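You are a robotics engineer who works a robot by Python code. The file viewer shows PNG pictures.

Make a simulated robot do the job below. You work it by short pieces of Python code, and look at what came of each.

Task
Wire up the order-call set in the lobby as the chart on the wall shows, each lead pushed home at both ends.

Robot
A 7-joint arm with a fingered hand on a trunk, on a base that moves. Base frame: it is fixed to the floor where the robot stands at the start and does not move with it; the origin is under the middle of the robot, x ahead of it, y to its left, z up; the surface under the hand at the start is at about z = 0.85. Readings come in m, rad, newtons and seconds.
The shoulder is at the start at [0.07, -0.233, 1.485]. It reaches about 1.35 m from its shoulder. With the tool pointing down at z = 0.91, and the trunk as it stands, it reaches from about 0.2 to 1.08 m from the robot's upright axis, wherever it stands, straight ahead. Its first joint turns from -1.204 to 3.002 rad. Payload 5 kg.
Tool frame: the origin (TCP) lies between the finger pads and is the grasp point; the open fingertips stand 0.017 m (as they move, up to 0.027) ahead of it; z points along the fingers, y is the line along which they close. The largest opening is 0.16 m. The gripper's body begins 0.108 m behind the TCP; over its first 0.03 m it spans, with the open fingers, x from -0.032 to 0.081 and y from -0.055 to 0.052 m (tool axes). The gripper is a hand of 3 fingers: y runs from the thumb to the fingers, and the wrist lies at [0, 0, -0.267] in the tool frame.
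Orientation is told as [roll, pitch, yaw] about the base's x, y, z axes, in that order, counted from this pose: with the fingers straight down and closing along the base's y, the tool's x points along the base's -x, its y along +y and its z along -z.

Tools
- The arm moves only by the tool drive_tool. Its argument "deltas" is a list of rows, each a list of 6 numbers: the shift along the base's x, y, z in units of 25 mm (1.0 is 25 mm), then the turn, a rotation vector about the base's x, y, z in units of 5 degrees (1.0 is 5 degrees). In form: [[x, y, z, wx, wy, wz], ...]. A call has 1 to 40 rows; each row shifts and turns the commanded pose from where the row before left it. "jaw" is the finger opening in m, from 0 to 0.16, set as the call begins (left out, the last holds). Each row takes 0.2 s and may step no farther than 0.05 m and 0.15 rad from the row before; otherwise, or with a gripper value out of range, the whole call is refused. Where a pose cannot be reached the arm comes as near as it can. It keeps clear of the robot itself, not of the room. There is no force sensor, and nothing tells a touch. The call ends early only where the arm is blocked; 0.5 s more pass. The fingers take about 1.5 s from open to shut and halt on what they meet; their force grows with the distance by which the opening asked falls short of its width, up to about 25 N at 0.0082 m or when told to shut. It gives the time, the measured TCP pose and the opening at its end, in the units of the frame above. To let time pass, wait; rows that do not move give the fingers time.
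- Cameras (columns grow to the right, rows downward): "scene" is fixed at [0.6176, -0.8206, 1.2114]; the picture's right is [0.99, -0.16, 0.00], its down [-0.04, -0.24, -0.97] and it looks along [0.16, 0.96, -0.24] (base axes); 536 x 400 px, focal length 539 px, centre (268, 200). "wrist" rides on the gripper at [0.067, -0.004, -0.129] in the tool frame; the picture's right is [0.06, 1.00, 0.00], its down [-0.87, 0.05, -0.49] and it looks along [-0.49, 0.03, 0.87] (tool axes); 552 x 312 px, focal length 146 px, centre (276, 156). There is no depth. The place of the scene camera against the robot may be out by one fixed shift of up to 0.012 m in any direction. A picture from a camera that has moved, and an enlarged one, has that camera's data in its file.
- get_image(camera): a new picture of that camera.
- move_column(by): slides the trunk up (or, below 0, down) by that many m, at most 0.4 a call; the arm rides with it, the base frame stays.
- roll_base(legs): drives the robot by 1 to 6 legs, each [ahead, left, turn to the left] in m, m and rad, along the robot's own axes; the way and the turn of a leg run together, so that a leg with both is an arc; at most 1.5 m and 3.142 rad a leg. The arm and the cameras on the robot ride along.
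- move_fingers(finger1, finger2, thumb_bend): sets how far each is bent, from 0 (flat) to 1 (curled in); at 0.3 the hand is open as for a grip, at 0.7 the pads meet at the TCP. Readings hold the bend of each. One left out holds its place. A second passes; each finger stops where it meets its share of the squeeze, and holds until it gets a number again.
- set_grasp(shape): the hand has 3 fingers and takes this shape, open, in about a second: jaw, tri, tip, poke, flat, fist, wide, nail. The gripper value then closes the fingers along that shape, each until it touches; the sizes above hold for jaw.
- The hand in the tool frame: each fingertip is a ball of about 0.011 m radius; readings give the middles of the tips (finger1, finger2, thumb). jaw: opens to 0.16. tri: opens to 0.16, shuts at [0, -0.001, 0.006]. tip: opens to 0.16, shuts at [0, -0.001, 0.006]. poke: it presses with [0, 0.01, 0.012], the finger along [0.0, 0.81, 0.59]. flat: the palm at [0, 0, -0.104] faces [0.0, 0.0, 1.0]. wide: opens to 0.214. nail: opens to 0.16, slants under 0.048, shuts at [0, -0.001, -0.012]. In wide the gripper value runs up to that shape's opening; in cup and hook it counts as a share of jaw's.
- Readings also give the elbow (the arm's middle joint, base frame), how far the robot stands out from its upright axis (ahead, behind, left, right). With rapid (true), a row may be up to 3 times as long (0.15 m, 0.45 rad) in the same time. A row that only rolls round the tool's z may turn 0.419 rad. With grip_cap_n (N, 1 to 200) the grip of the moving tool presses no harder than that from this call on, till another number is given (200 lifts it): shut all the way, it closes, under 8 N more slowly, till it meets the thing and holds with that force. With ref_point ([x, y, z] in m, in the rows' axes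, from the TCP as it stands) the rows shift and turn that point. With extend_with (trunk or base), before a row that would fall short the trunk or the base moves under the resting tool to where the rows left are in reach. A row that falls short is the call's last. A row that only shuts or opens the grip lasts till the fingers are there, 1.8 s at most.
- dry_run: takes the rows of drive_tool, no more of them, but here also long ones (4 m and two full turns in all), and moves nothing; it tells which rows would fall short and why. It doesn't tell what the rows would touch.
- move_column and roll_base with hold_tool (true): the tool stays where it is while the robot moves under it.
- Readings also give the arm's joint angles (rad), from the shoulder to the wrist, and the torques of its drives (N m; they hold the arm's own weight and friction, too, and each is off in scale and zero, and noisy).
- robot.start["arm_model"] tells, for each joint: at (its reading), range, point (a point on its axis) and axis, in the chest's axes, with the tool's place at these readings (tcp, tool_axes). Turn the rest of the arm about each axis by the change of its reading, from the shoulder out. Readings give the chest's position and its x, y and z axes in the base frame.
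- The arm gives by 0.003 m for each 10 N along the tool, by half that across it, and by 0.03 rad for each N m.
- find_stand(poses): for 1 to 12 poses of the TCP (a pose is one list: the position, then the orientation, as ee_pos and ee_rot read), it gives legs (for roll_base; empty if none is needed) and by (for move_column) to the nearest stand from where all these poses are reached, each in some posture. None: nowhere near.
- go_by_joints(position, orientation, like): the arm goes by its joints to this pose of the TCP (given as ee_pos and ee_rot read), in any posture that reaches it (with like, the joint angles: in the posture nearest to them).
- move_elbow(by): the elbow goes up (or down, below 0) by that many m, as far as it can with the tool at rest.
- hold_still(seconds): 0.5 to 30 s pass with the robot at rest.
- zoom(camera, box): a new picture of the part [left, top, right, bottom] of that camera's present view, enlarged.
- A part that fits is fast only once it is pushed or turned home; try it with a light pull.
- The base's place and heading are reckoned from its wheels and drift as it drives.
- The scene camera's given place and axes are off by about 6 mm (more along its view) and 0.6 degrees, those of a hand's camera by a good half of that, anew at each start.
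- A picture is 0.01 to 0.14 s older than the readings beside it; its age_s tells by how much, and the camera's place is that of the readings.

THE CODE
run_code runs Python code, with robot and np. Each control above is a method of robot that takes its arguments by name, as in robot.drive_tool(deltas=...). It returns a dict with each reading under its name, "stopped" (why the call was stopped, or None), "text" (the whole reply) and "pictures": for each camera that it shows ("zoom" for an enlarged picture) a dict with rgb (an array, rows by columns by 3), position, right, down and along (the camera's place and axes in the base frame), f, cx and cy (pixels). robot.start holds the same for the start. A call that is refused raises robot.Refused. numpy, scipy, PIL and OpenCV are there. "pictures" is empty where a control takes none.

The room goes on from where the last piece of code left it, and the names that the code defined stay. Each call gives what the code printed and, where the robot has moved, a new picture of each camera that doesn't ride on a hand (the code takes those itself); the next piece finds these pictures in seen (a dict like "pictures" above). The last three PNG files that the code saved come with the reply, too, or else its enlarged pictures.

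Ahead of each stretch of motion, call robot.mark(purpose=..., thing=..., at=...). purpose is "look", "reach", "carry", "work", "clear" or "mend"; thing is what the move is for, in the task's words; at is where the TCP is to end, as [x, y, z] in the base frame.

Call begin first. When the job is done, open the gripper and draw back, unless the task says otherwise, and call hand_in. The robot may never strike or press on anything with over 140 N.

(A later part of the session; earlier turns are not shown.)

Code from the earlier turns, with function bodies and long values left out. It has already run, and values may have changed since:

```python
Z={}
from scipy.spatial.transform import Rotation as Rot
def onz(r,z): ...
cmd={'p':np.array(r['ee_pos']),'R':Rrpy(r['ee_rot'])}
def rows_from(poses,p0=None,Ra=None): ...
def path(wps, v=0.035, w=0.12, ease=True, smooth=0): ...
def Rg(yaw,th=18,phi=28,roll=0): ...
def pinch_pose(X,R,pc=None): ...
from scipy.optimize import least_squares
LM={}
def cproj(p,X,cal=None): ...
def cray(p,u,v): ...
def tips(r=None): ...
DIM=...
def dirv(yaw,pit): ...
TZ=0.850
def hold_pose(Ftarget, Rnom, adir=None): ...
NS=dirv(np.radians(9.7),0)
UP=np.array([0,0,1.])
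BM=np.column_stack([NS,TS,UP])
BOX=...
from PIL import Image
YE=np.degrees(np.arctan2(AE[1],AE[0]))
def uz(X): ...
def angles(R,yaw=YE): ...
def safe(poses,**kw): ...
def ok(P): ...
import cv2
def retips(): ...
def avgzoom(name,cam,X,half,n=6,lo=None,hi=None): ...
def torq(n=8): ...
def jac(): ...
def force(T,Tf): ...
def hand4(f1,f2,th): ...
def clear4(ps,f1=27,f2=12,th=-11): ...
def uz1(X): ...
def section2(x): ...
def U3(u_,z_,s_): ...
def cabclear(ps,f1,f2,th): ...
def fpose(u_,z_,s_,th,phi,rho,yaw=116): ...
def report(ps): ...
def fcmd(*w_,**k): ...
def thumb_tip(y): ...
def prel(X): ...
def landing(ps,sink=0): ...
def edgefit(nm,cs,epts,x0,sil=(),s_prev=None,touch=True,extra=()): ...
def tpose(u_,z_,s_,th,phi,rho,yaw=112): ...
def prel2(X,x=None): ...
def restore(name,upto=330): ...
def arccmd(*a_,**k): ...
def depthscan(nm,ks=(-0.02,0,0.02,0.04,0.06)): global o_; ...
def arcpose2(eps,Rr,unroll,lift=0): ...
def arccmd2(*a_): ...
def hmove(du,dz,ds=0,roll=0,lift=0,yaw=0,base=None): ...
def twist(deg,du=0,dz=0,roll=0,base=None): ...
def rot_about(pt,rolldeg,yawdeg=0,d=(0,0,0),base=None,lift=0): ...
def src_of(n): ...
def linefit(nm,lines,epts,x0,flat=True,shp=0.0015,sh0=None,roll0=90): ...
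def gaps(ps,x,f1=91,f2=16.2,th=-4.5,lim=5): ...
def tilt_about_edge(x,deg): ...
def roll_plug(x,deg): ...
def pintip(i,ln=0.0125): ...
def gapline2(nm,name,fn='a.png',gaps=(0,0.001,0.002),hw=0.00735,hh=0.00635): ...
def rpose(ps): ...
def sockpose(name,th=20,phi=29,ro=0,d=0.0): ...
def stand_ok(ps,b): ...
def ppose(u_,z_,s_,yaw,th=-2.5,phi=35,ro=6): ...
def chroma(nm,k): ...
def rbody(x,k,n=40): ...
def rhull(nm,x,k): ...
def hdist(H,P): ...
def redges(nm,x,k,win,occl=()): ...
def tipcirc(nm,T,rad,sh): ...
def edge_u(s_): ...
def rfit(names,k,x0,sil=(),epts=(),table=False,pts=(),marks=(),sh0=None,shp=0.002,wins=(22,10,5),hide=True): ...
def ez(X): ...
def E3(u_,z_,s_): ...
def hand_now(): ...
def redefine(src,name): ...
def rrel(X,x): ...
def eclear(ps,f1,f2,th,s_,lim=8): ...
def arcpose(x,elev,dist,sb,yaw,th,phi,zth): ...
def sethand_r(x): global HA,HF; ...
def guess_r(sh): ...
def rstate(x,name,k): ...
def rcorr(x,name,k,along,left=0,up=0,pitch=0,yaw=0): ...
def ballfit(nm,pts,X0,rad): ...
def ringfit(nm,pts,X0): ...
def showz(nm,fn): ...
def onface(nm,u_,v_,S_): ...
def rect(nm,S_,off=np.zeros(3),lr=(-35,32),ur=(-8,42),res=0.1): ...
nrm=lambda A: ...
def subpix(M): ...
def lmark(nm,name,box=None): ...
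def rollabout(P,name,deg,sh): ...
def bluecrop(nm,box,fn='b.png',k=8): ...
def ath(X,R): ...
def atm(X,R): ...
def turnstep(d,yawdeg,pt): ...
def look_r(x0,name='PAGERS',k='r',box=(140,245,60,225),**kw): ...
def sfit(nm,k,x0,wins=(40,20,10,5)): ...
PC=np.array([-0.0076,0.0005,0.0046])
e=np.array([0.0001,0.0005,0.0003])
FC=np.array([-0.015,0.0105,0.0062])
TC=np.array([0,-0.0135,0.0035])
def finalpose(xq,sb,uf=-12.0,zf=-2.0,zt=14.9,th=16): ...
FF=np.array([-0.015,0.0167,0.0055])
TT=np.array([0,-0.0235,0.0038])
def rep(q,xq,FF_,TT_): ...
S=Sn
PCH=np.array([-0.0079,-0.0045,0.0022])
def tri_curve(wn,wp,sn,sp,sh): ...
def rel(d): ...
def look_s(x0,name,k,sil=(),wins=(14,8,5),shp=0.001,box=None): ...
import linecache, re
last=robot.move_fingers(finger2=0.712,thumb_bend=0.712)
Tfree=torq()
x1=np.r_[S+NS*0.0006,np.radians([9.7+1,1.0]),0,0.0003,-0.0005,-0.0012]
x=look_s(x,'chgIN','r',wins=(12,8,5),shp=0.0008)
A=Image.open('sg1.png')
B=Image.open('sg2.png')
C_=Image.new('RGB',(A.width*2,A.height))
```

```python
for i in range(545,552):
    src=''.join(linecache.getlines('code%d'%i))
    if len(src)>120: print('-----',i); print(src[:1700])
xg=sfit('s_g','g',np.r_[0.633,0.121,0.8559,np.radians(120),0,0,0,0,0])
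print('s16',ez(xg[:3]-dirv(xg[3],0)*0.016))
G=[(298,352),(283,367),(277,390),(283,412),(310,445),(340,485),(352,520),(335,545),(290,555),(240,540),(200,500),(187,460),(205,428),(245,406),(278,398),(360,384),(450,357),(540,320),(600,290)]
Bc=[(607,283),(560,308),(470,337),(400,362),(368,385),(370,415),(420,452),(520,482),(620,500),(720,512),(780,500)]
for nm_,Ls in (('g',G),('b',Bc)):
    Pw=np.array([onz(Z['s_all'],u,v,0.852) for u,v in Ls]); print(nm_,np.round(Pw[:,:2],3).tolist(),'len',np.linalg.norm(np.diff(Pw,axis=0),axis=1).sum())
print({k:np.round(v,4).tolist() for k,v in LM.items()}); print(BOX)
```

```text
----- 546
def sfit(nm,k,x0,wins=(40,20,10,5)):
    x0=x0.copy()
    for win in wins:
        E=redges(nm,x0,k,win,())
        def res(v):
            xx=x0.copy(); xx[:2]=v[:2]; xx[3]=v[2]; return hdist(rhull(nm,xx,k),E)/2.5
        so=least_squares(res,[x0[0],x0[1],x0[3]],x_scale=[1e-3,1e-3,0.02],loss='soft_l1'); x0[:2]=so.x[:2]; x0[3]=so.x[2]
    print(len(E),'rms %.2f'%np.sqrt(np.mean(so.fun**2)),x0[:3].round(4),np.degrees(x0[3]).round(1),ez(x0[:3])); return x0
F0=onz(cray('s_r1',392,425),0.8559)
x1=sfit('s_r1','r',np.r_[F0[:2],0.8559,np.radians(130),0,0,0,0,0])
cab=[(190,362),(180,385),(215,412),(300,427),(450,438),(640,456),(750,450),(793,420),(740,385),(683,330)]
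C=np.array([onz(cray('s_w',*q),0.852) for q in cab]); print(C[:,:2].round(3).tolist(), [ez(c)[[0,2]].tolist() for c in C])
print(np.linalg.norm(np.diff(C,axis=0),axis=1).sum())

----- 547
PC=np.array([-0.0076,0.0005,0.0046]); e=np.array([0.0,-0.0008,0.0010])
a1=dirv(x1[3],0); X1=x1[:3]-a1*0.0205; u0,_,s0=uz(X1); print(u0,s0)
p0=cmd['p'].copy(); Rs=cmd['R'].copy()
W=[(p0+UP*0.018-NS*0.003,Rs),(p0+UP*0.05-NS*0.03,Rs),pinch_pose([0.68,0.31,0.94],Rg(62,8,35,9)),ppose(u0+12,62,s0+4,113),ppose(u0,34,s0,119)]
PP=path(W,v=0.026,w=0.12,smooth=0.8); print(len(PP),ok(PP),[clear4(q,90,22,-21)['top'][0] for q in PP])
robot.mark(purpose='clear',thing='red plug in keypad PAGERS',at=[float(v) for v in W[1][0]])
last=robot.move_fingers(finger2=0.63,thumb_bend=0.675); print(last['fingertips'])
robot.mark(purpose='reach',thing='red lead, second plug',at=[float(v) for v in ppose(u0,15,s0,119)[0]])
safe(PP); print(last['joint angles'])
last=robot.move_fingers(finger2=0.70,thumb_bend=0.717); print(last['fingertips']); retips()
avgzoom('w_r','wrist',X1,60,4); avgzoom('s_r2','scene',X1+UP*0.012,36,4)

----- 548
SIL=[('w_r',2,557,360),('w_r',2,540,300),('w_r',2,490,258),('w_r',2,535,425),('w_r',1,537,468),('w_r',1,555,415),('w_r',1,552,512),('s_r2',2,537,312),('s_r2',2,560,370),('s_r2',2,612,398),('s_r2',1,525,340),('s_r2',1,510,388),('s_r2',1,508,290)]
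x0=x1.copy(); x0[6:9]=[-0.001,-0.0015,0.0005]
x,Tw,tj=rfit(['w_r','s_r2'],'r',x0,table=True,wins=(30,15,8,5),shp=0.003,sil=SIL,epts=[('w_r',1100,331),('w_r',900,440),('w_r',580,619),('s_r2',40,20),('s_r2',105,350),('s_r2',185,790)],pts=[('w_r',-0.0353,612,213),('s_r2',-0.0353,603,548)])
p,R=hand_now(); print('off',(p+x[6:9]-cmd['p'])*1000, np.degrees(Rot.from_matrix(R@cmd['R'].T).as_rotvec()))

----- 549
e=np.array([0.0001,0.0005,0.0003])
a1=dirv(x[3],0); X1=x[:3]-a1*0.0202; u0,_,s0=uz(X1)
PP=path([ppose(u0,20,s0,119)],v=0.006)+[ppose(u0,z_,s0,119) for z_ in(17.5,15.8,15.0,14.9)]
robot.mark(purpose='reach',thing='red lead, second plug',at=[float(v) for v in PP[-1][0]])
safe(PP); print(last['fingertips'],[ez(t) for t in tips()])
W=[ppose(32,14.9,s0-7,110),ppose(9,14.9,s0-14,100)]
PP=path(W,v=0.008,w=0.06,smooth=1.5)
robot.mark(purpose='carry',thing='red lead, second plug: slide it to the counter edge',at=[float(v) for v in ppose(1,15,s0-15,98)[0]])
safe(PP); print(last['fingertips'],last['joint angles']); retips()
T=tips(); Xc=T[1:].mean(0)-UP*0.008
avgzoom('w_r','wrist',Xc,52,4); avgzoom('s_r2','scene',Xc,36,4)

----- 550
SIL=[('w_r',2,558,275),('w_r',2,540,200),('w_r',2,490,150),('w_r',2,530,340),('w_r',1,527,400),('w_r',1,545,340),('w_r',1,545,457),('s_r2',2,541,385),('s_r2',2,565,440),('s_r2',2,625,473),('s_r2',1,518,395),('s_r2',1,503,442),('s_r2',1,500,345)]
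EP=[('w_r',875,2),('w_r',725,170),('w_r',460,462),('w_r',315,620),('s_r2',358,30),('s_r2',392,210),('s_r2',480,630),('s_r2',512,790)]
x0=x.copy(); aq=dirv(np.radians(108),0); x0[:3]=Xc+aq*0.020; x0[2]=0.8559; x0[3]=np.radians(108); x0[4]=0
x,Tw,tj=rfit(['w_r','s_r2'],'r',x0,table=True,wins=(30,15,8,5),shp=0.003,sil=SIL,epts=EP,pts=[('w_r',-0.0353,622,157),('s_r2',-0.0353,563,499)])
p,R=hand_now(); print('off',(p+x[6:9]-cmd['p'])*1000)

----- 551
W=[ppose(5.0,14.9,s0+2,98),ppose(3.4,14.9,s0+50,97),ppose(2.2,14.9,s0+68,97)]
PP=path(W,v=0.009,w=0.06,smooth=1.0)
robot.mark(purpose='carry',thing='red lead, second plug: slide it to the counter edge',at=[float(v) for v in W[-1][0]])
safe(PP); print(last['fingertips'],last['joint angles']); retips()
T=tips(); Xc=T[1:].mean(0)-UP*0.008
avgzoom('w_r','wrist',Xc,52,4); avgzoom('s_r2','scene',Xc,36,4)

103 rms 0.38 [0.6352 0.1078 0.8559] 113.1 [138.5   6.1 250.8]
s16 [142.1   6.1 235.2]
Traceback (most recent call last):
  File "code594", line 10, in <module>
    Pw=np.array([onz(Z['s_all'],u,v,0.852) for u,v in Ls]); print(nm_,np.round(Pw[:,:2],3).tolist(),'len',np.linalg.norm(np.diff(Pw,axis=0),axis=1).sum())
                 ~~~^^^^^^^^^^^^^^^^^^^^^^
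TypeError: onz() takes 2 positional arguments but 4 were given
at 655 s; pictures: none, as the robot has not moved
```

```python
CAB={}
for nm_,Ls in (('g',G),('b',Bc)):
    Pw=np.array([onz(cray('s_all',u,v),0.852) for u,v in Ls]); CAB[nm_]=Pw; print(nm_,np.round(Pw[:,:2],3).tolist(),'len',np.linalg.norm(np.diff(Pw,axis=0),axis=1).sum())
print({k:np.round(v,4).tolist() for k,v in LM.items()}); print(BOX)
im=np.full((900,900,3),255,np.uint8)
def tp_(X): return (int((0.6-X[1])*900),int((1.15-X[0])*900))
for nm_,c in (('g',(0,150,0)),('b',(0,0,255))):
    cv2.polylines(im,[np.array([tp_(X) for X in CAB[nm_]])],False,c,3)
for k,v in LM.items(): cv2.circle(im,tp_(v),4,(0,0,0),-1); cv2.putText(im,k,tp_(v),0,0.4,(0,0,0))
cv2.line(im,tp_(E3(0,0,-300)),tp_(E3(0,0,700)),(0,0,0),1)
cv2.line(im,tp_(xg[:3]),tp_(xg[:3]-dirv(xg[3],0)*0.026),(0,150,0),10)
for k,(lo,hi) in BOX.items():
    c=[np.array([a,b,0])@BM.T for a,b in ((lo[0],lo[1]),(lo[0],hi[1]),(hi[0],hi[1]),(hi[0],lo[1]))]; cv2.polylines(im,[np.array([tp_(X) for X in c])],True,(120,120,120),1)
Image.fromarray(im).save('map.png')
avgzoom('s_ch','scene',LM['chimeIN'],45,6)
```

```text
g [[0.649, 0.086], [0.642, 0.07], [0.639, 0.045], [0.64, 0.022], [0.65, -0.012], [0.659, -0.051], [0.661, -0.081], [0.654, -0.1], [0.638, -0.105], [0.62, -0.09], [0.606, -0.055], [0.602, -0.019], [0.609, 0.011], [0.625, 0.03], [0.639, 0.037], [0.674, 0.046], [0.714, 0.069], [0.76, 0.107], [0.793, 0.14]] len 0.5662250714250218
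b [[0.798, 0.149], [0.771, 0.12], [0.726, 0.091], [0.692, 0.067], [0.677, 0.044], [0.675, 0.013], [0.692, -0.026], [0.727, -0.059], [0.761, -0.081], [0.796, -0.096], [0.82, -0.09]] len 0.38842693742191886
{'CHIME': [0.9215, 0.1585, 0.8853], 'MIC': [0.9108, 0.2196, 0.8854], 'OUT': [0.9464, 0.0166, 0.8853], 'PAGERS': [0.8893, 0.3419, 0.8855], 'SCREEN': [0.9001, 0.2807, 0.8854], 'chgIN': [0.8623, 0.4967, 0.8853], 'chimeIN': [0.9901, -0.233, 0.8854], 'g1tail': [0.5996, 0.0645, 0.8562], 'g1tip': [0.597, 0.1118, 0.8562], 'g2tail': [0.6386, 0.0667, 0.8562], 'g2tip': [0.636, 0.1139, 0.8564], 'r1tip': [0.5135, 0.2621, 0.8566], 'r2tip': [0.5429, 0.2911, 0.8565], 'scrIN': [0.9621, -0.072, 0.8853], 'th1': [0.6269, 0.0689, 0.9466], 'th3': [0.6231, 0.0843, 0.9199], 'e1': [0.8538, 0.1434, 0.8831], 't1': [0.9012, 0.1525, 0.8836], 'th4': [0.8509, -0.0249, 0.8726]}
{'screen': ([np.float64(0.935072590895017), -0.288, 0.85], [np.float64(1.0250725908950171), -0.094, 1.038]), 'chime': ([np.float64(0.935072590895017), -0.456, 0.85], [np.float64(1.0250725908950171), -0.346, 1.01]), 'keypad': ([np.float64(0.935072590895017), -0.036, 0.85], [np.float64(1.055072590895017), 0.2215, 0.924]), 'charger': ([np.float64(0.935072590895017), 0.284, 0.85], [np.float64(1.055072590895017), 0.402, 0.924]), 'pagers': ([np.float64(0.945072590895017), 0.295, 0.92], [np.float64(1.0450725908950171), 0.392, 0.98]), 'wall': ([np.float64(1.055072590895017), -1, 0], [2, 1, 3])}
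at 655 s; pictures: map.png, s_ch.png
```

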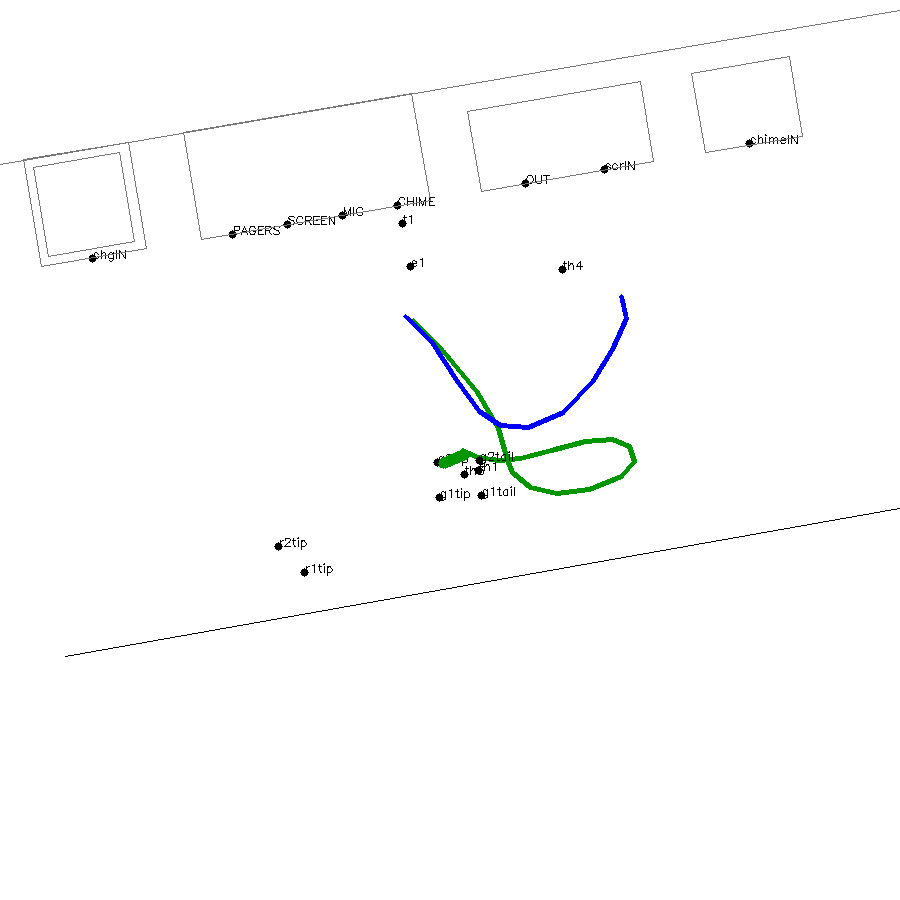

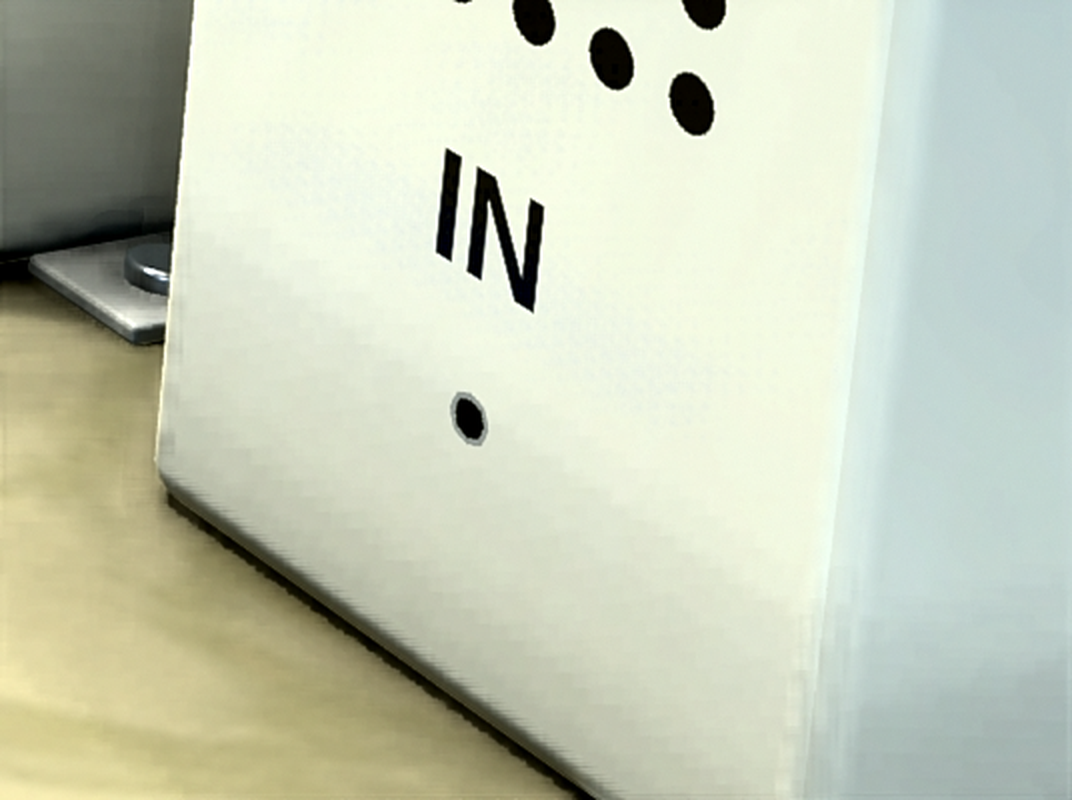

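```python
ag=dirv(xg[3],0); Xg=xg[:3]-ag*0.0200; u0,_,s0=uz(Xg); print(u0,s0)
SCH=LM['chimeIN']
p0=cmd['p'].copy(); Rs=cmd['R'].copy()
W1=[(p0+UP*0.018+NS*0.002,Rs),(p0+UP*0.05-NS*0.02,Rs),pinch_pose([0.73,0.33,0.945],Rg(55,8,35,7)),ppose(u0+4,66,s0+25,105),ppose(u0,34,s0,112)]
W2=[ppose(u0,14.9,s0,112),ppose(60,14.9,s0+4,106),ppose(10,14.9,s0+18,99),ppose(2.2,14.9,s0+85,97)]
xe=np.r_[E3(0,6.1,s0+105),np.radians(110),0,0,0,0,0]
PFe,v=finalpose(xe,28.6,uf=-12.4,zf=-2.2,zt=14.2)
Pp=hold_pose(SCH-NS*0.028,Rg(9.7,21,31,10)); PH=hold_pose(SCH,Rg(9.7,21,31,10))
W3=[PFe,(PFe[0]+UP*0.06,PFe[1]),ath([0.60,0.08,0.945],Rg(75,19,32,-8)),ath([0.78,-0.16,0.945],Rg(25,20,31,6)),Pp,PH]
print(robot.dry_run(deltas=rows_from(W1+W2+W3))['text'][:400])
print(clear4(PH,90,8,-17),angles(PH[1],9.7))
for th_,ph,ro in ((14,34,4),(18,34,8),(21,34,10),(24,34,12)):
    R_=Rg(9.7,th_,ph,ro); ps=(SCH-NS*0.029-R_@np.array([-0.008,-0.001,0.004]),R_); ps2=(SCH-NS*0.035-R_@np.array([-0.008,-0.001,0.004]),R_)
    print(th_,ph,ro,clear4(ps,90,11,-14),clear4(ps2,90,20,-24))
PP=path(W1,v=0.028,w=0.12,smooth=0.8); print(len(PP),ok(PP),[clear4(q,90,24,-24) for q in PP[:6]],[clear4(q,90,24,-24)['top'][0] for q in PP])
print(onz(cray('s_all',170,185),0.852),onz(cray('s_all',330,205),0.852))
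```

```text
141.5 231.4
every row is in reach
fingertips at the last pose, as now bent (base frame): [[0.893, -0.172, 0.871], [0.964, -0.225, 0.886], [0.967, -0.252, 0.879]]
{'chime:thK2': 6.2, 'top': (7.8, 'f1N')} [20.0457 27.6449  8.8234]
14 34 4 {'chime:thK2': 0.0, 'chime:palm': 2.4, 'chime:th2': 3.5, 'chime:th3': 0.8, 'top': (8.7, 'f1N')} {'chime:thK2': 0.5, 'chime:th2': 6.8, 'chime:th3': 4.1, 'top': (8.7, 'f1N')}
18 34 8 {'chime:thK2': 1.3, 'chime:th2': 7.6, 'chime:th3': 5.1, 'top': (8.5, 'f1N')} {'chime:thK2': 4.9, 'top': (8.5, 'f1N')}
21 34 10 {'chime:thK2': 4.4, 'top': (7.3, 'f1N')} {'chime:thK2': 7.9, 'top': (7.3, 'f1N')}
24 34 12 {'chime:thK2': 7.4, 'top': (6.3, 'f1N')} {'top': (6.3, 'f1N')}
21 OK [{'top': (18.1, 'f1N')}, {'top': (34.5, 'f1N')}, {'top': (53.3, 'f1N')}, {'top': (61.5, 'f1N')}, {'top': (64.3, 'f1N')}, {'top': (67.2, 'f1N')}] [18.1, 34.5, 53.3, 61.5, 64.3, 67.2, 70.2, 73.2, 76.1, 76.5, 74.8, 71.4, 67.8, 64.2, 60.5, 56.7, 52.9, 48.4, 35.8, 22.2, 15.0]
[0.5918 0.338  0.852 ] [0.6754 0.2892 0.852 ]
at 655 s; pictures: scene
```

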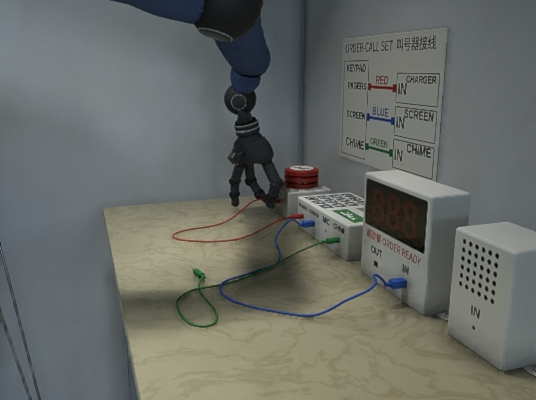

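```python
robot.mark(purpose='clear',thing='red plug in charger IN',at=[float(v) for v in W1[1][0]])
last=robot.move_fingers(finger2=0.642,thumb_bend=0.66); print(last['fingertips'])
robot.mark(purpose='reach',thing='green lead, second plug',at=[float(v) for v in W2[0][0]])
safe(PP); print(last['joint angles'])
last=robot.move_fingers(finger2=0.70,thumb_bend=0.717); print(last['fingertips']); retips()
avgzoom('s_c','scene',LM['chgIN']-NS*0.012,14,6)
avgzoom('w_r','wrist',Xg,60,4); avgzoom('s_r2','scene',Xg+UP*0.012,36,4)
nm,Pq,rad=hand4(90,11,-10)
for q in W2:
    Qw=q[0]+Pq@q[1].T; dd=(Qw[:,2]-TZ-rad)*1000
    print({g:round(float(min(d for d,n_ in zip(dd,nm) if n_==g)),1) for g in set(nm) if min(d for d,n_ in zip(dd,nm) if n_==g)<14},(q[0]+q[1]@np.array([0.0152,0.0905,0.0054])).round(3))
```

```text
[[0.0152, 0.0905, 0.0054], [-0.0149, 0.0233, 0.0069], [-0.0001, -0.0207, 0.0047]]
err mm [ 1.  -0.2  1.3] deg [ 0.47  0.01 -0.04]
[1.504, 0.49, -2.04, 2.002, -1.215, -0.187, -1.084]
[[0.0152, 0.0905, 0.0054], [-0.0152, 0.0107, 0.0063], [-0.0001, -0.011, 0.004]]
tips [[16.2, 91.0, 5.2], [-14.1, 11.1, 5.6], [0.8, -9.9, 2.6]]
{'th1': 1.1, 'thN': -2.6, 'f2N': -0.8, 'f2a': 3.9, 'f1N': 13.1, 'f1a': 11.8} [0.614 0.001 0.873]
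{'th1': 1.1, 'thN': -2.6, 'f2N': -0.8, 'f2a': 3.9, 'f1N': 13.1, 'f1a': 11.8} [ 0.524 -0.005  0.873]
{'th1': 1.1, 'thN': -2.6, 'f2N': -0.8, 'f2a': 3.9, 'f1N': 13.1, 'f1a': 11.8} [0.462 0.006 0.873]
{'th1': 1.1, 'thN': -2.6, 'f2N': -0.8, 'f2a': 3.9, 'f1N': 13.1, 'f1a': 11.8} [0.44  0.073 0.873]
at 661 s; pictures: scene, s_c.png, w_r.png, s_r2.png
```

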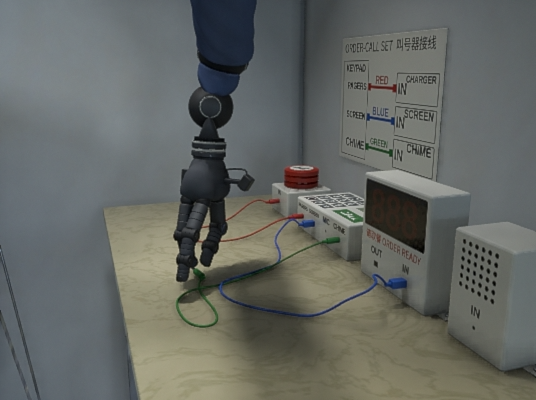

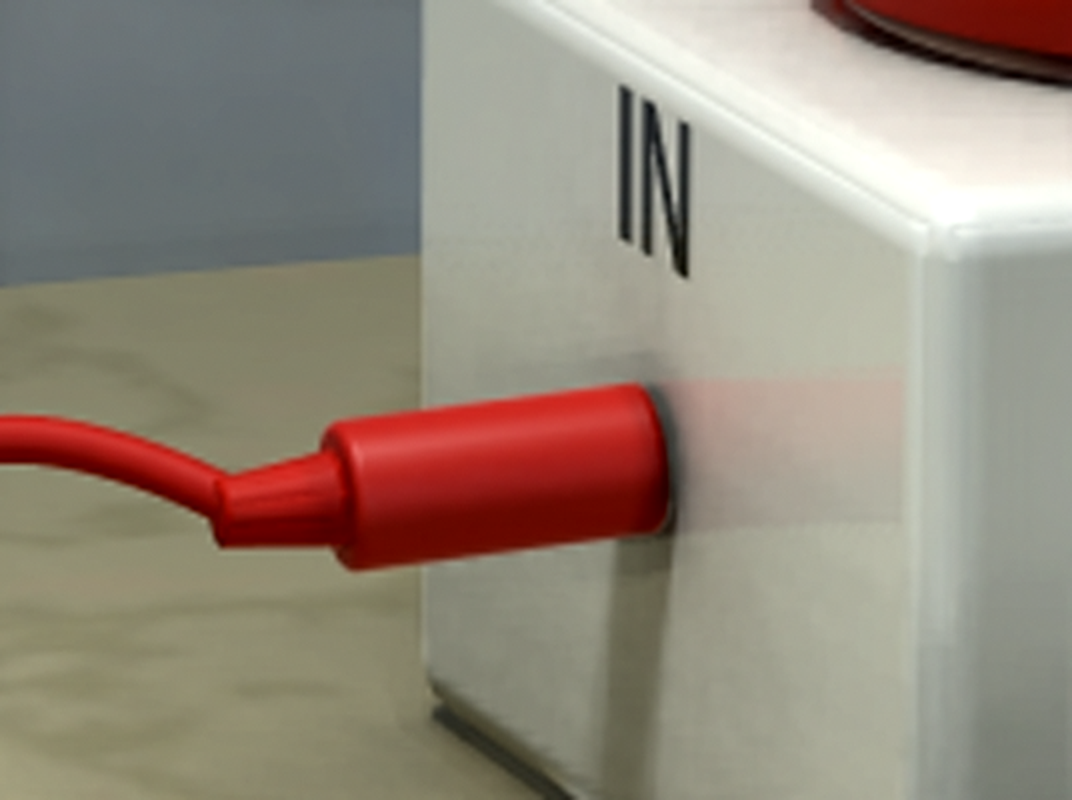

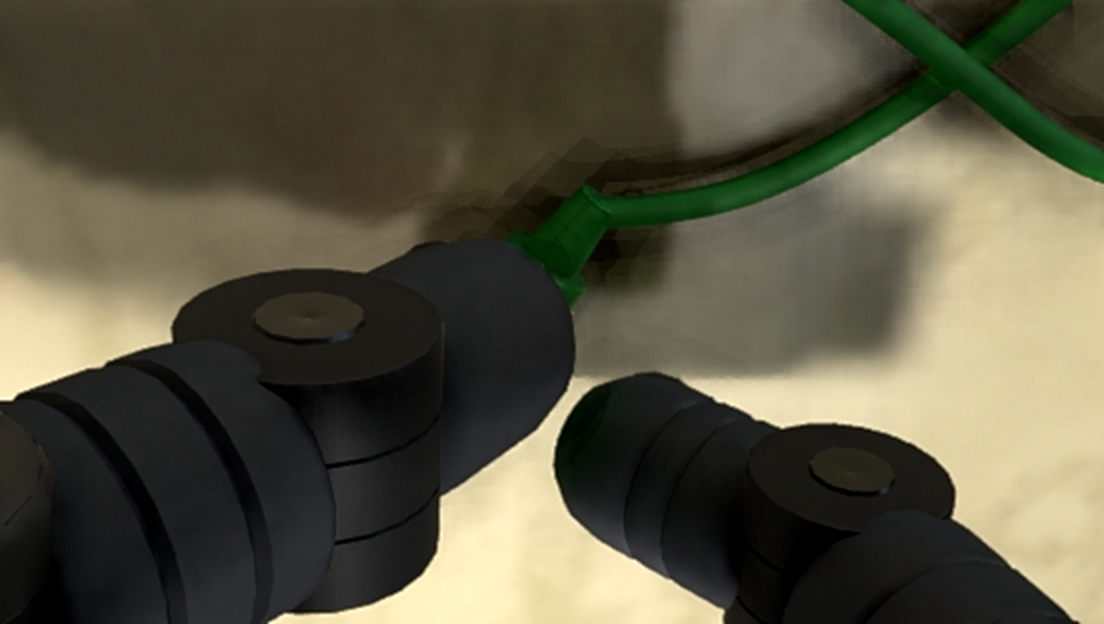

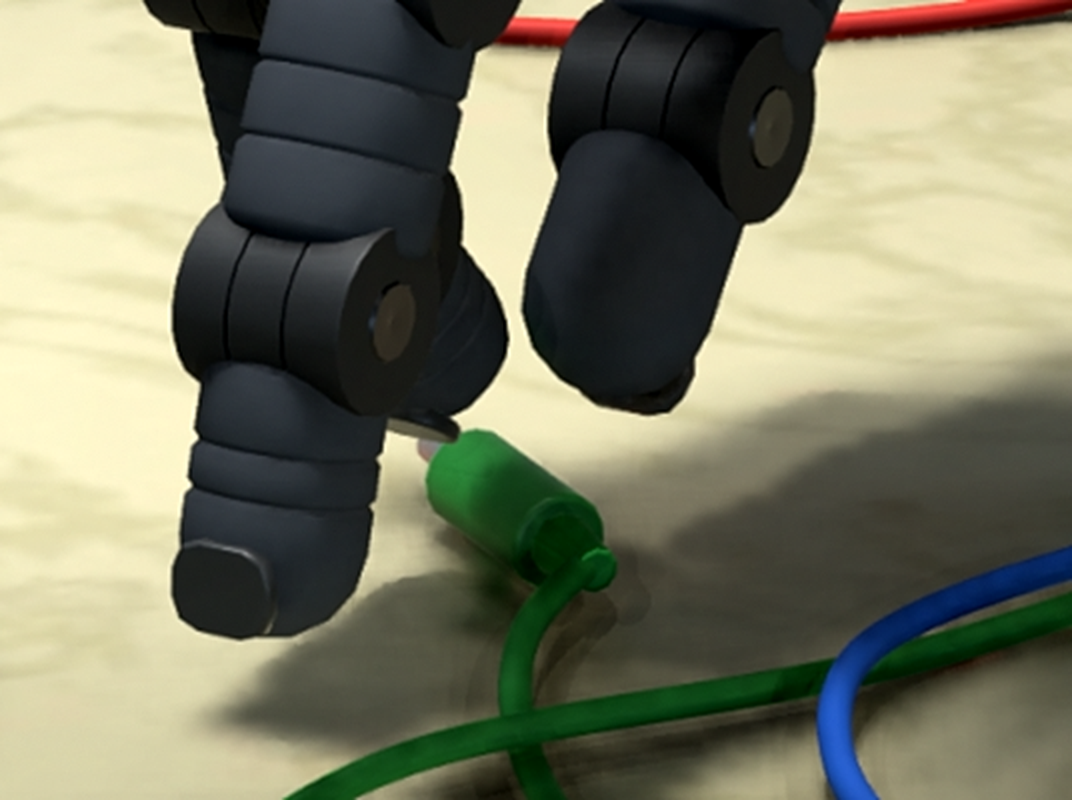

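```python
avgzoom('s_p','scene',LM['chgIN']-NS*0.016,17,6)
A=Z['s_p']['rgb']; redm=(A[...,0]-A[...,1]>45); print('r1 front px (flush was 723-727, 1 mm out 712):',2*np.nonzero(redm[200:250,:420].any(0))[0].max())
SIL=[('w_r',2,575,345),('w_r',2,558,285),('w_r',2,505,240),('w_r',2,545,420),('w_r',1,555,460),('w_r',1,573,405),('w_r',1,572,507),('s_r2',2,524,305),('s_r2',2,546,362),('s_r2',2,595,402),('s_r2',1,508,340),('s_r2',1,492,385),('s_r2',1,492,292)]
x0=xg.copy(); x0[6:9]=[-0.001,-0.0005,-0.0005]
x,Tw,tj=rfit(['w_r','s_r2'],'g',x0,table=True,wins=(14,8,5),shp=0.003,sil=SIL,pts=[('w_r',-0.0358,596,203),('s_r2',-0.0358,598,570)])
p,R=hand_now(); print('off',(p+x[6:9]-cmd['p'])*1000, np.degrees(Rot.from_matrix(R@cmd['R'].T).as_rotvec()))
print('mid',ez(Tw.mean(0)),'wanted',ez(U3(u0,34,s0)),(Tw.mean(0)-U3(u0,34,s0))*1000)
```

```text
r1 front px (flush was 723-727, 1 mm out 712): 708
n {'w_r': 9, 's_r2': 59} rms 0.43 yaw/pitch [113.3   0.5] shift [-3.1 -0.4 -2.1] tips [[-15.0, 12.0, 5.0], [0.2, -8.8, 2.3]]
f2 ez [128.7  32.8 226.3] left/up/behind [15.  26.8 21. ] gap 14.2
th ez [154.1  33.  231.4] left/up/behind [-10.8  26.9  22. ] gap 11.4
front [138.4   6.2 250.5] s16 [142.1   6.1 234.9]
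off [-0.7528 -1.4131 -1.8823] [ 0.4054 -0.0873 -0.157 ]
mid [141.4  32.9 228.9] wanted [143.1  34.  231.4] [-1.1989 -2.7765 -1.1172]
at 661 s; pictures: s_p.png, a.png, b.png
```

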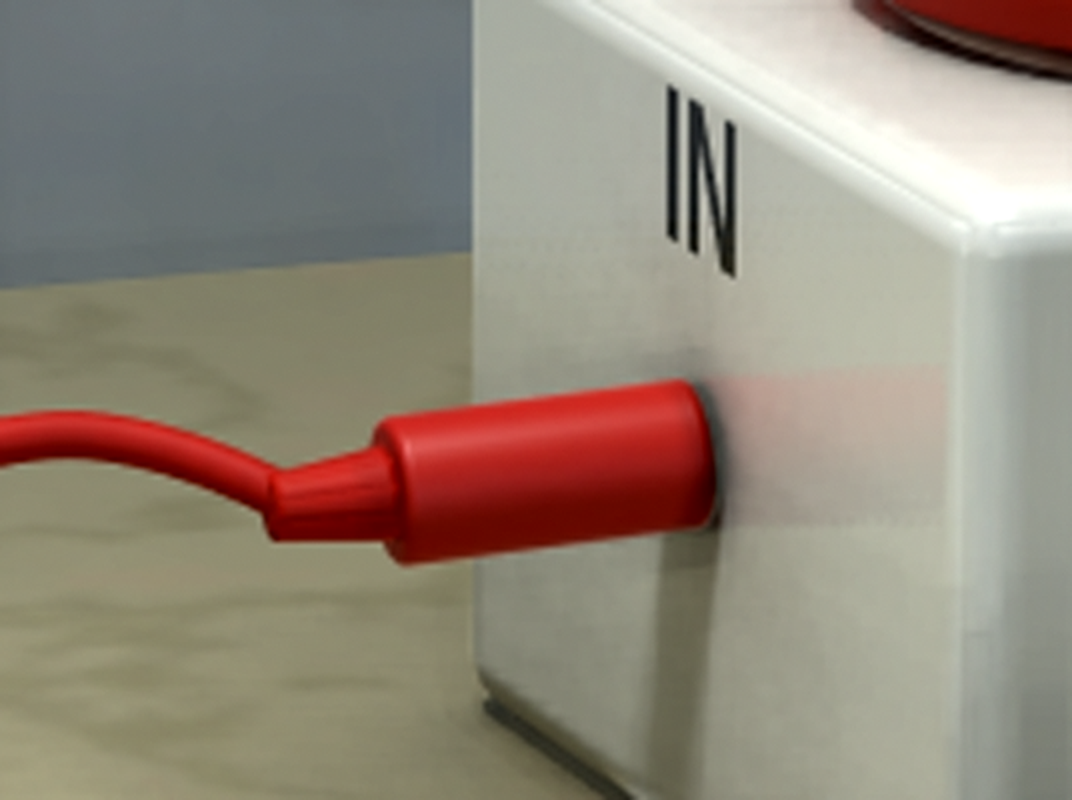

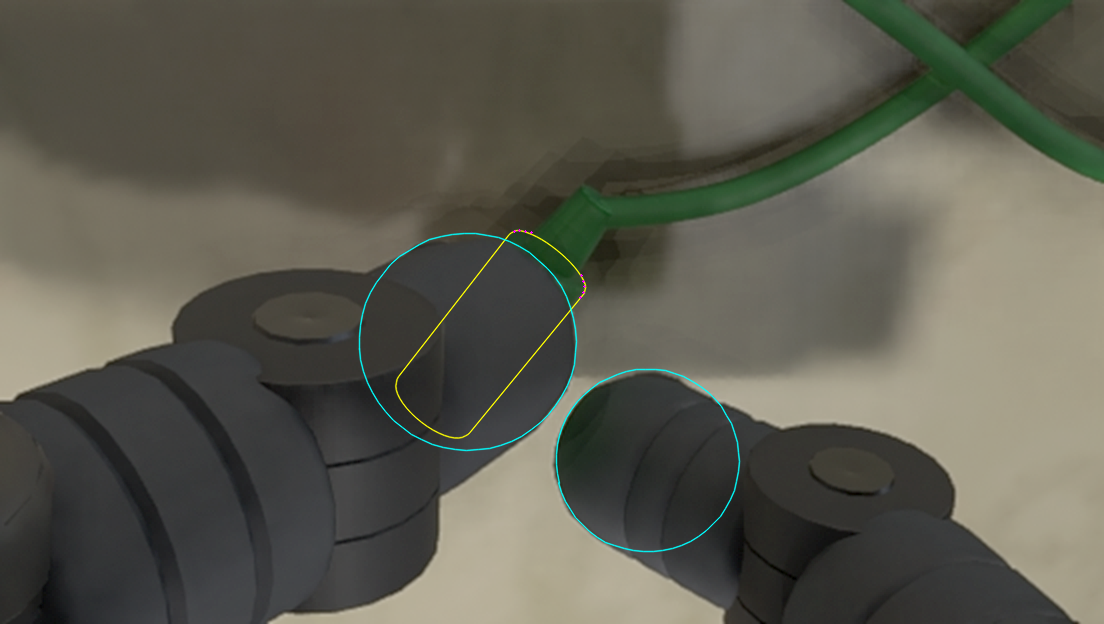

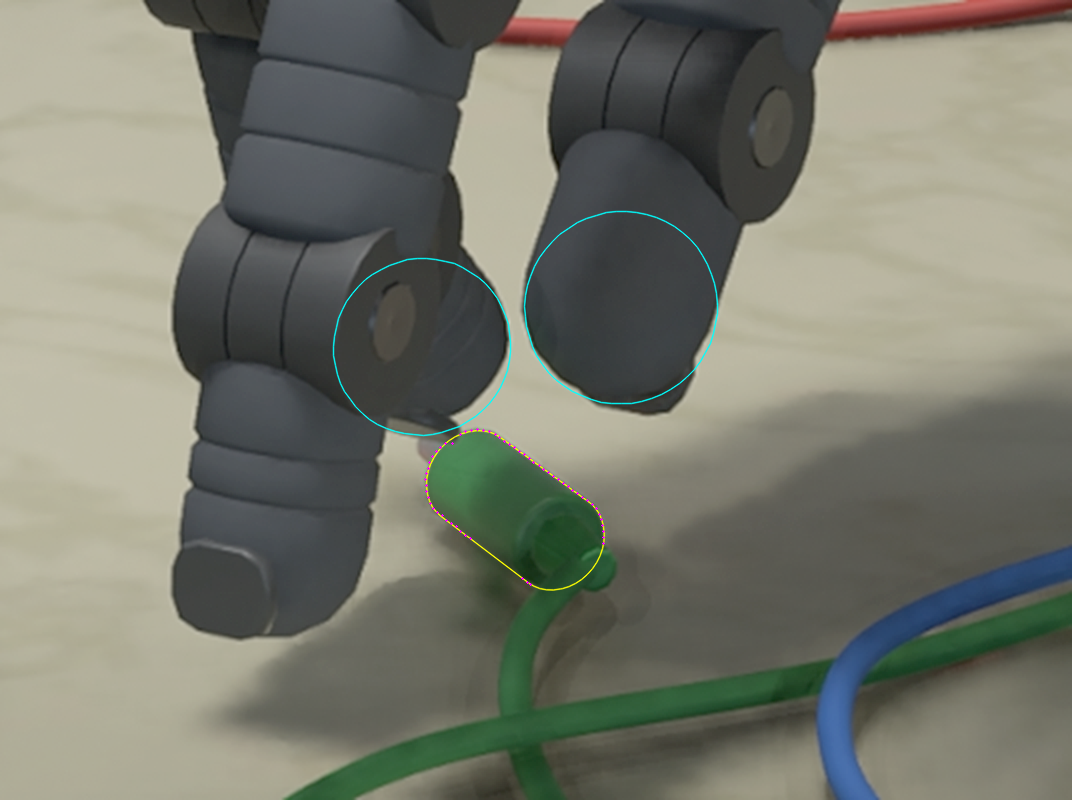

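```python
ims=[]
for name,k in (('chgIN','r'),('PAGERS','r'),('CHIME','g')):
    S_=LM[name]; avgzoom('s_q','scene',S_-NS*0.008,10,10,lo=20,hi=230)
    xx=np.r_[S_,np.radians([9.7,1]),0,0,0,0]
    for win in (14,8,5):
        E_=redges('s_q',xx,k,win,())
        def res(v):
            y=xx.copy(); y[:3]=S_+NS*v[0]+UP*v[1]; y[3]=v[2]; y[4]=v[3]; return np.r_[hdist(rhull('s_q',y,k),E_)/2.5,(v[2]-np.radians(9.7))/0.03]
        so=least_squares(res,[0,0,xx[3],xx[4]],x_scale=[1e-3,1e-3,0.02,0.02],loss='soft_l1'); v=so.x; xx[:3]=S_+NS*v[0]+UP*v[1]; xx[3:5]=v[2:]
    print(name,len(E_),'front along %.2f up %.2f yaw %.1f pitch %.1f'%(v[0]*1000,v[1]*1000,np.degrees(v[2])-9.7,np.degrees(v[3])))
    c=cproj(Z['s_q'],S_); im=Image.open('s_q.png'); ims.append(im.crop((int(c[0])-250,int(c[1])-200,int(c[0])+200,int(c[1])+200)))
C_=Image.new('RGB',(1350,400))
for i,im in enumerate(ims): C_.paste(im,(450*i,0))
C_.save('cmp.png')
```

```text
chgIN 140 front along -0.24 up -0.13 yaw -1.2 pitch 2.9
PAGERS 138 front along 0.72 up -0.18 yaw -0.0 pitch 0.2
CHIME 181 front along 0.35 up -0.05 yaw 0.1 pitch 0.7
at 661 s; pictures: s_q.png, cmp.png
```

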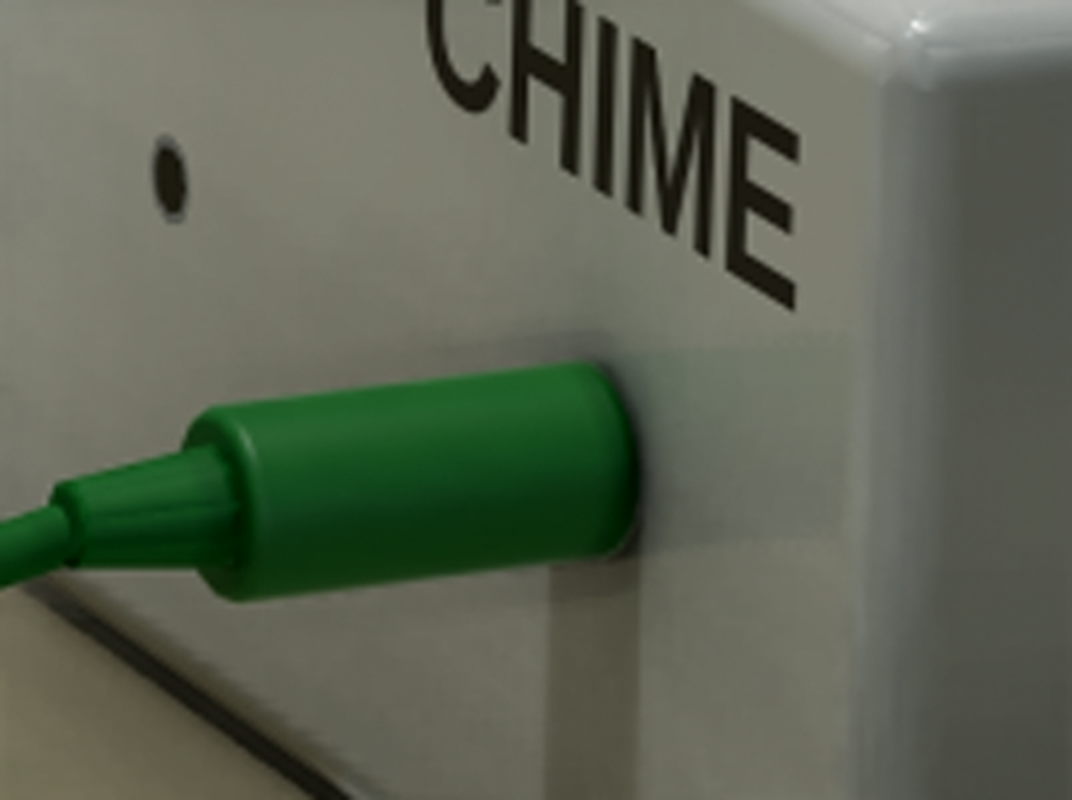

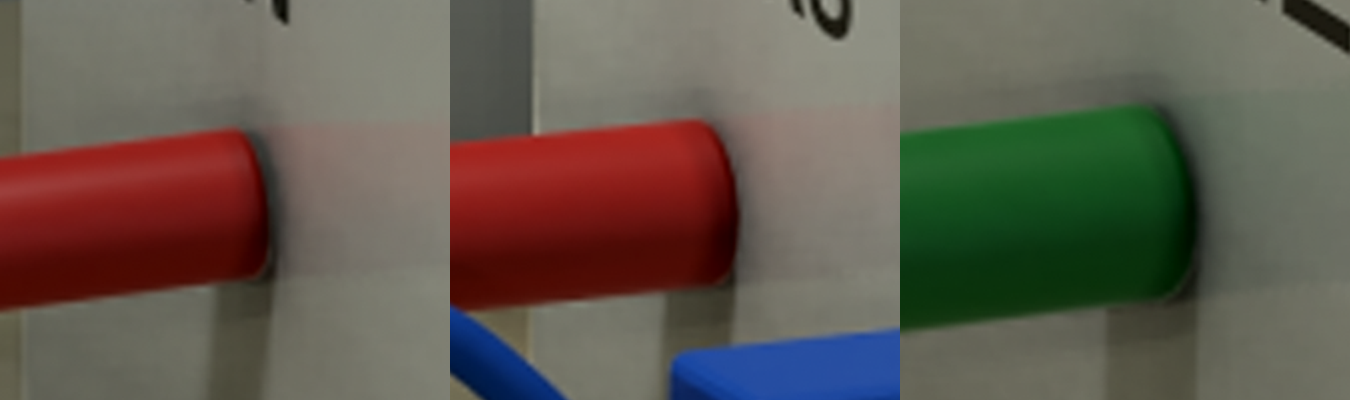

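```python
e=np.array([-0.0016,-0.0023,-0.0005]); xg=x.copy(); xg[2]=0.8559; xg[4]=0
ag=dirv(xg[3],0); Xg=xg[:3]-ag*0.0200; u0,_,s0=uz(Xg); print(u0,s0)
PP=path([ppose(u0,20,s0,111)],v=0.006)+[ppose(u0,z_,s0,111) for z_ in(17.5,15.8,15.0,14.9)]
robot.mark(purpose='reach',thing='green lead, second plug',at=[float(v) for v in PP[-1][0]])
Tfree=torq()
safe(PP); print(last['fingertips']); retips(); J=jac(); print(force(torq(),Tfree))
T=tips(); Xc=T[1:].mean(0)-UP*0.008
avgzoom('w_r','wrist',Xc,52,4); avgzoom('s_r2','scene',Xc,36,4)
```

```text
141.5 231.0
err mm [ 0.6 -1.9  1.8] deg [0.61 0.11 0.38]
[[0.0152, 0.0905, 0.0054], [-0.0153, 0.0099, 0.006], [-0.0001, -0.0113, 0.0035]]
tips [[16.2, 90.9, 5.1], [-14.1, 10.0, 4.7], [0.7, -11.1, 1.5]]
(array([-1.3,  0. , -0.2]), array([0.7, 0.6, 1.8]))
at 663 s; pictures: scene, w_r.png, s_r2.png
```

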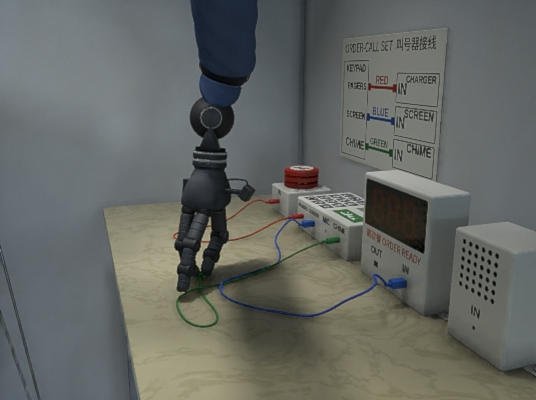

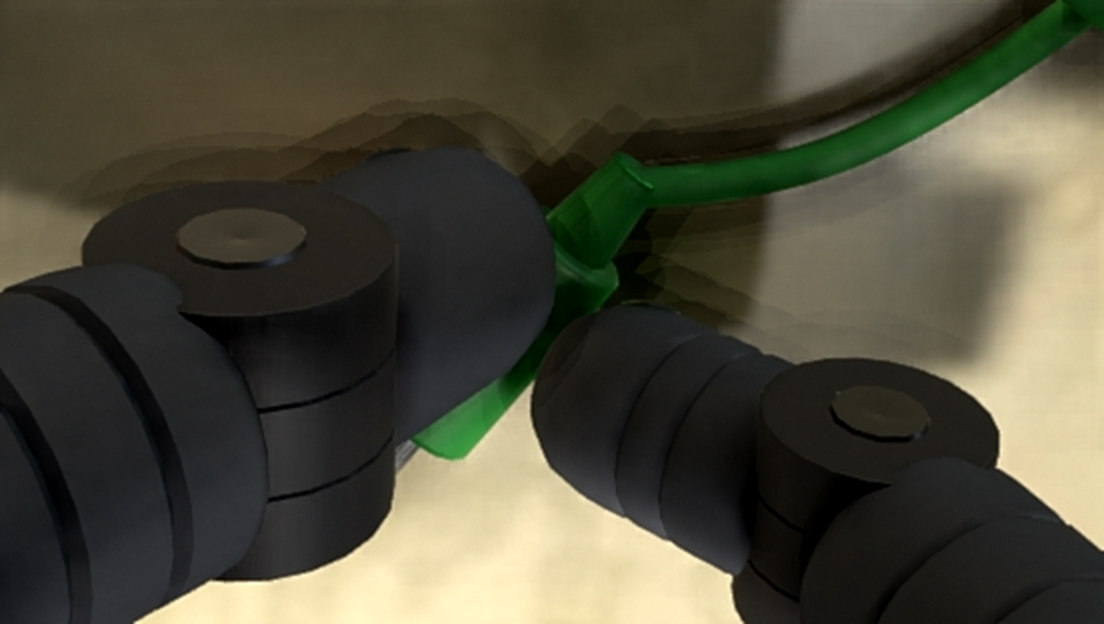

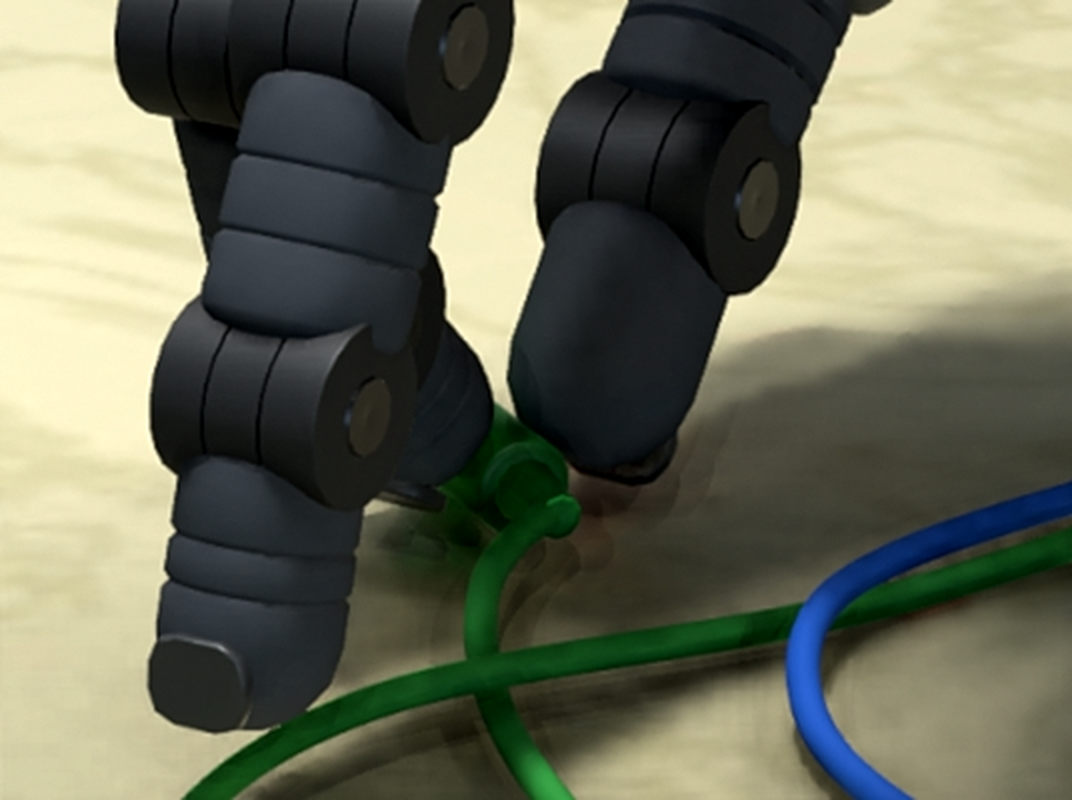

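```python
SIL=[('w_r',2,555,270),('w_r',2,537,200),('w_r',2,480,153),('w_r',2,525,345),('w_r',1,531,405),('w_r',1,550,345),('w_r',1,550,462),('s_r2',2,508,380),('s_r2',2,530,432),('s_r2',2,590,472),('s_r2',1,494,405),('s_r2',1,480,452),('s_r2',1,478,357)]
x0=xg.copy(); x0[6:9]=[-0.003,-0.0005,-0.0015]
x,Tw,tj=rfit(['w_r','s_r2'],'g',x0,table=True,wins=(12,8,5),shp=0.003,sil=SIL,pts=[('w_r',-0.0358,636,172),('s_r2',-0.0358,561,517)])
p,R=hand_now(); print('off',(p+x[6:9]-cmd['p'])*1000, np.degrees(Rot.from_matrix(R@cmd['R'].T).as_rotvec()))
```

```text
n {'w_r': 32, 's_r2': 7} rms 0.37 yaw/pitch [112.   -0.2] shift [-3.9 -0.6 -1.5] tips [[-14.9, 10.3, 4.0], [0.3, -10.3, 1.9]]
f2 ez [130.7  16.7 228. ] left/up/behind [12.  10.6 19.3] gap -0.5
th ez [156.   16.1 232.8] left/up/behind [-13.6  10.   20.1] gap -0.7
front [138.5   6.  249.4] s16 [141.8   6.1 233.8]
off [-1.8462 -3.1709 -0.6065] [0.611  0.1139 0.382 ]
at 663 s; pictures: a.png, b.png
```

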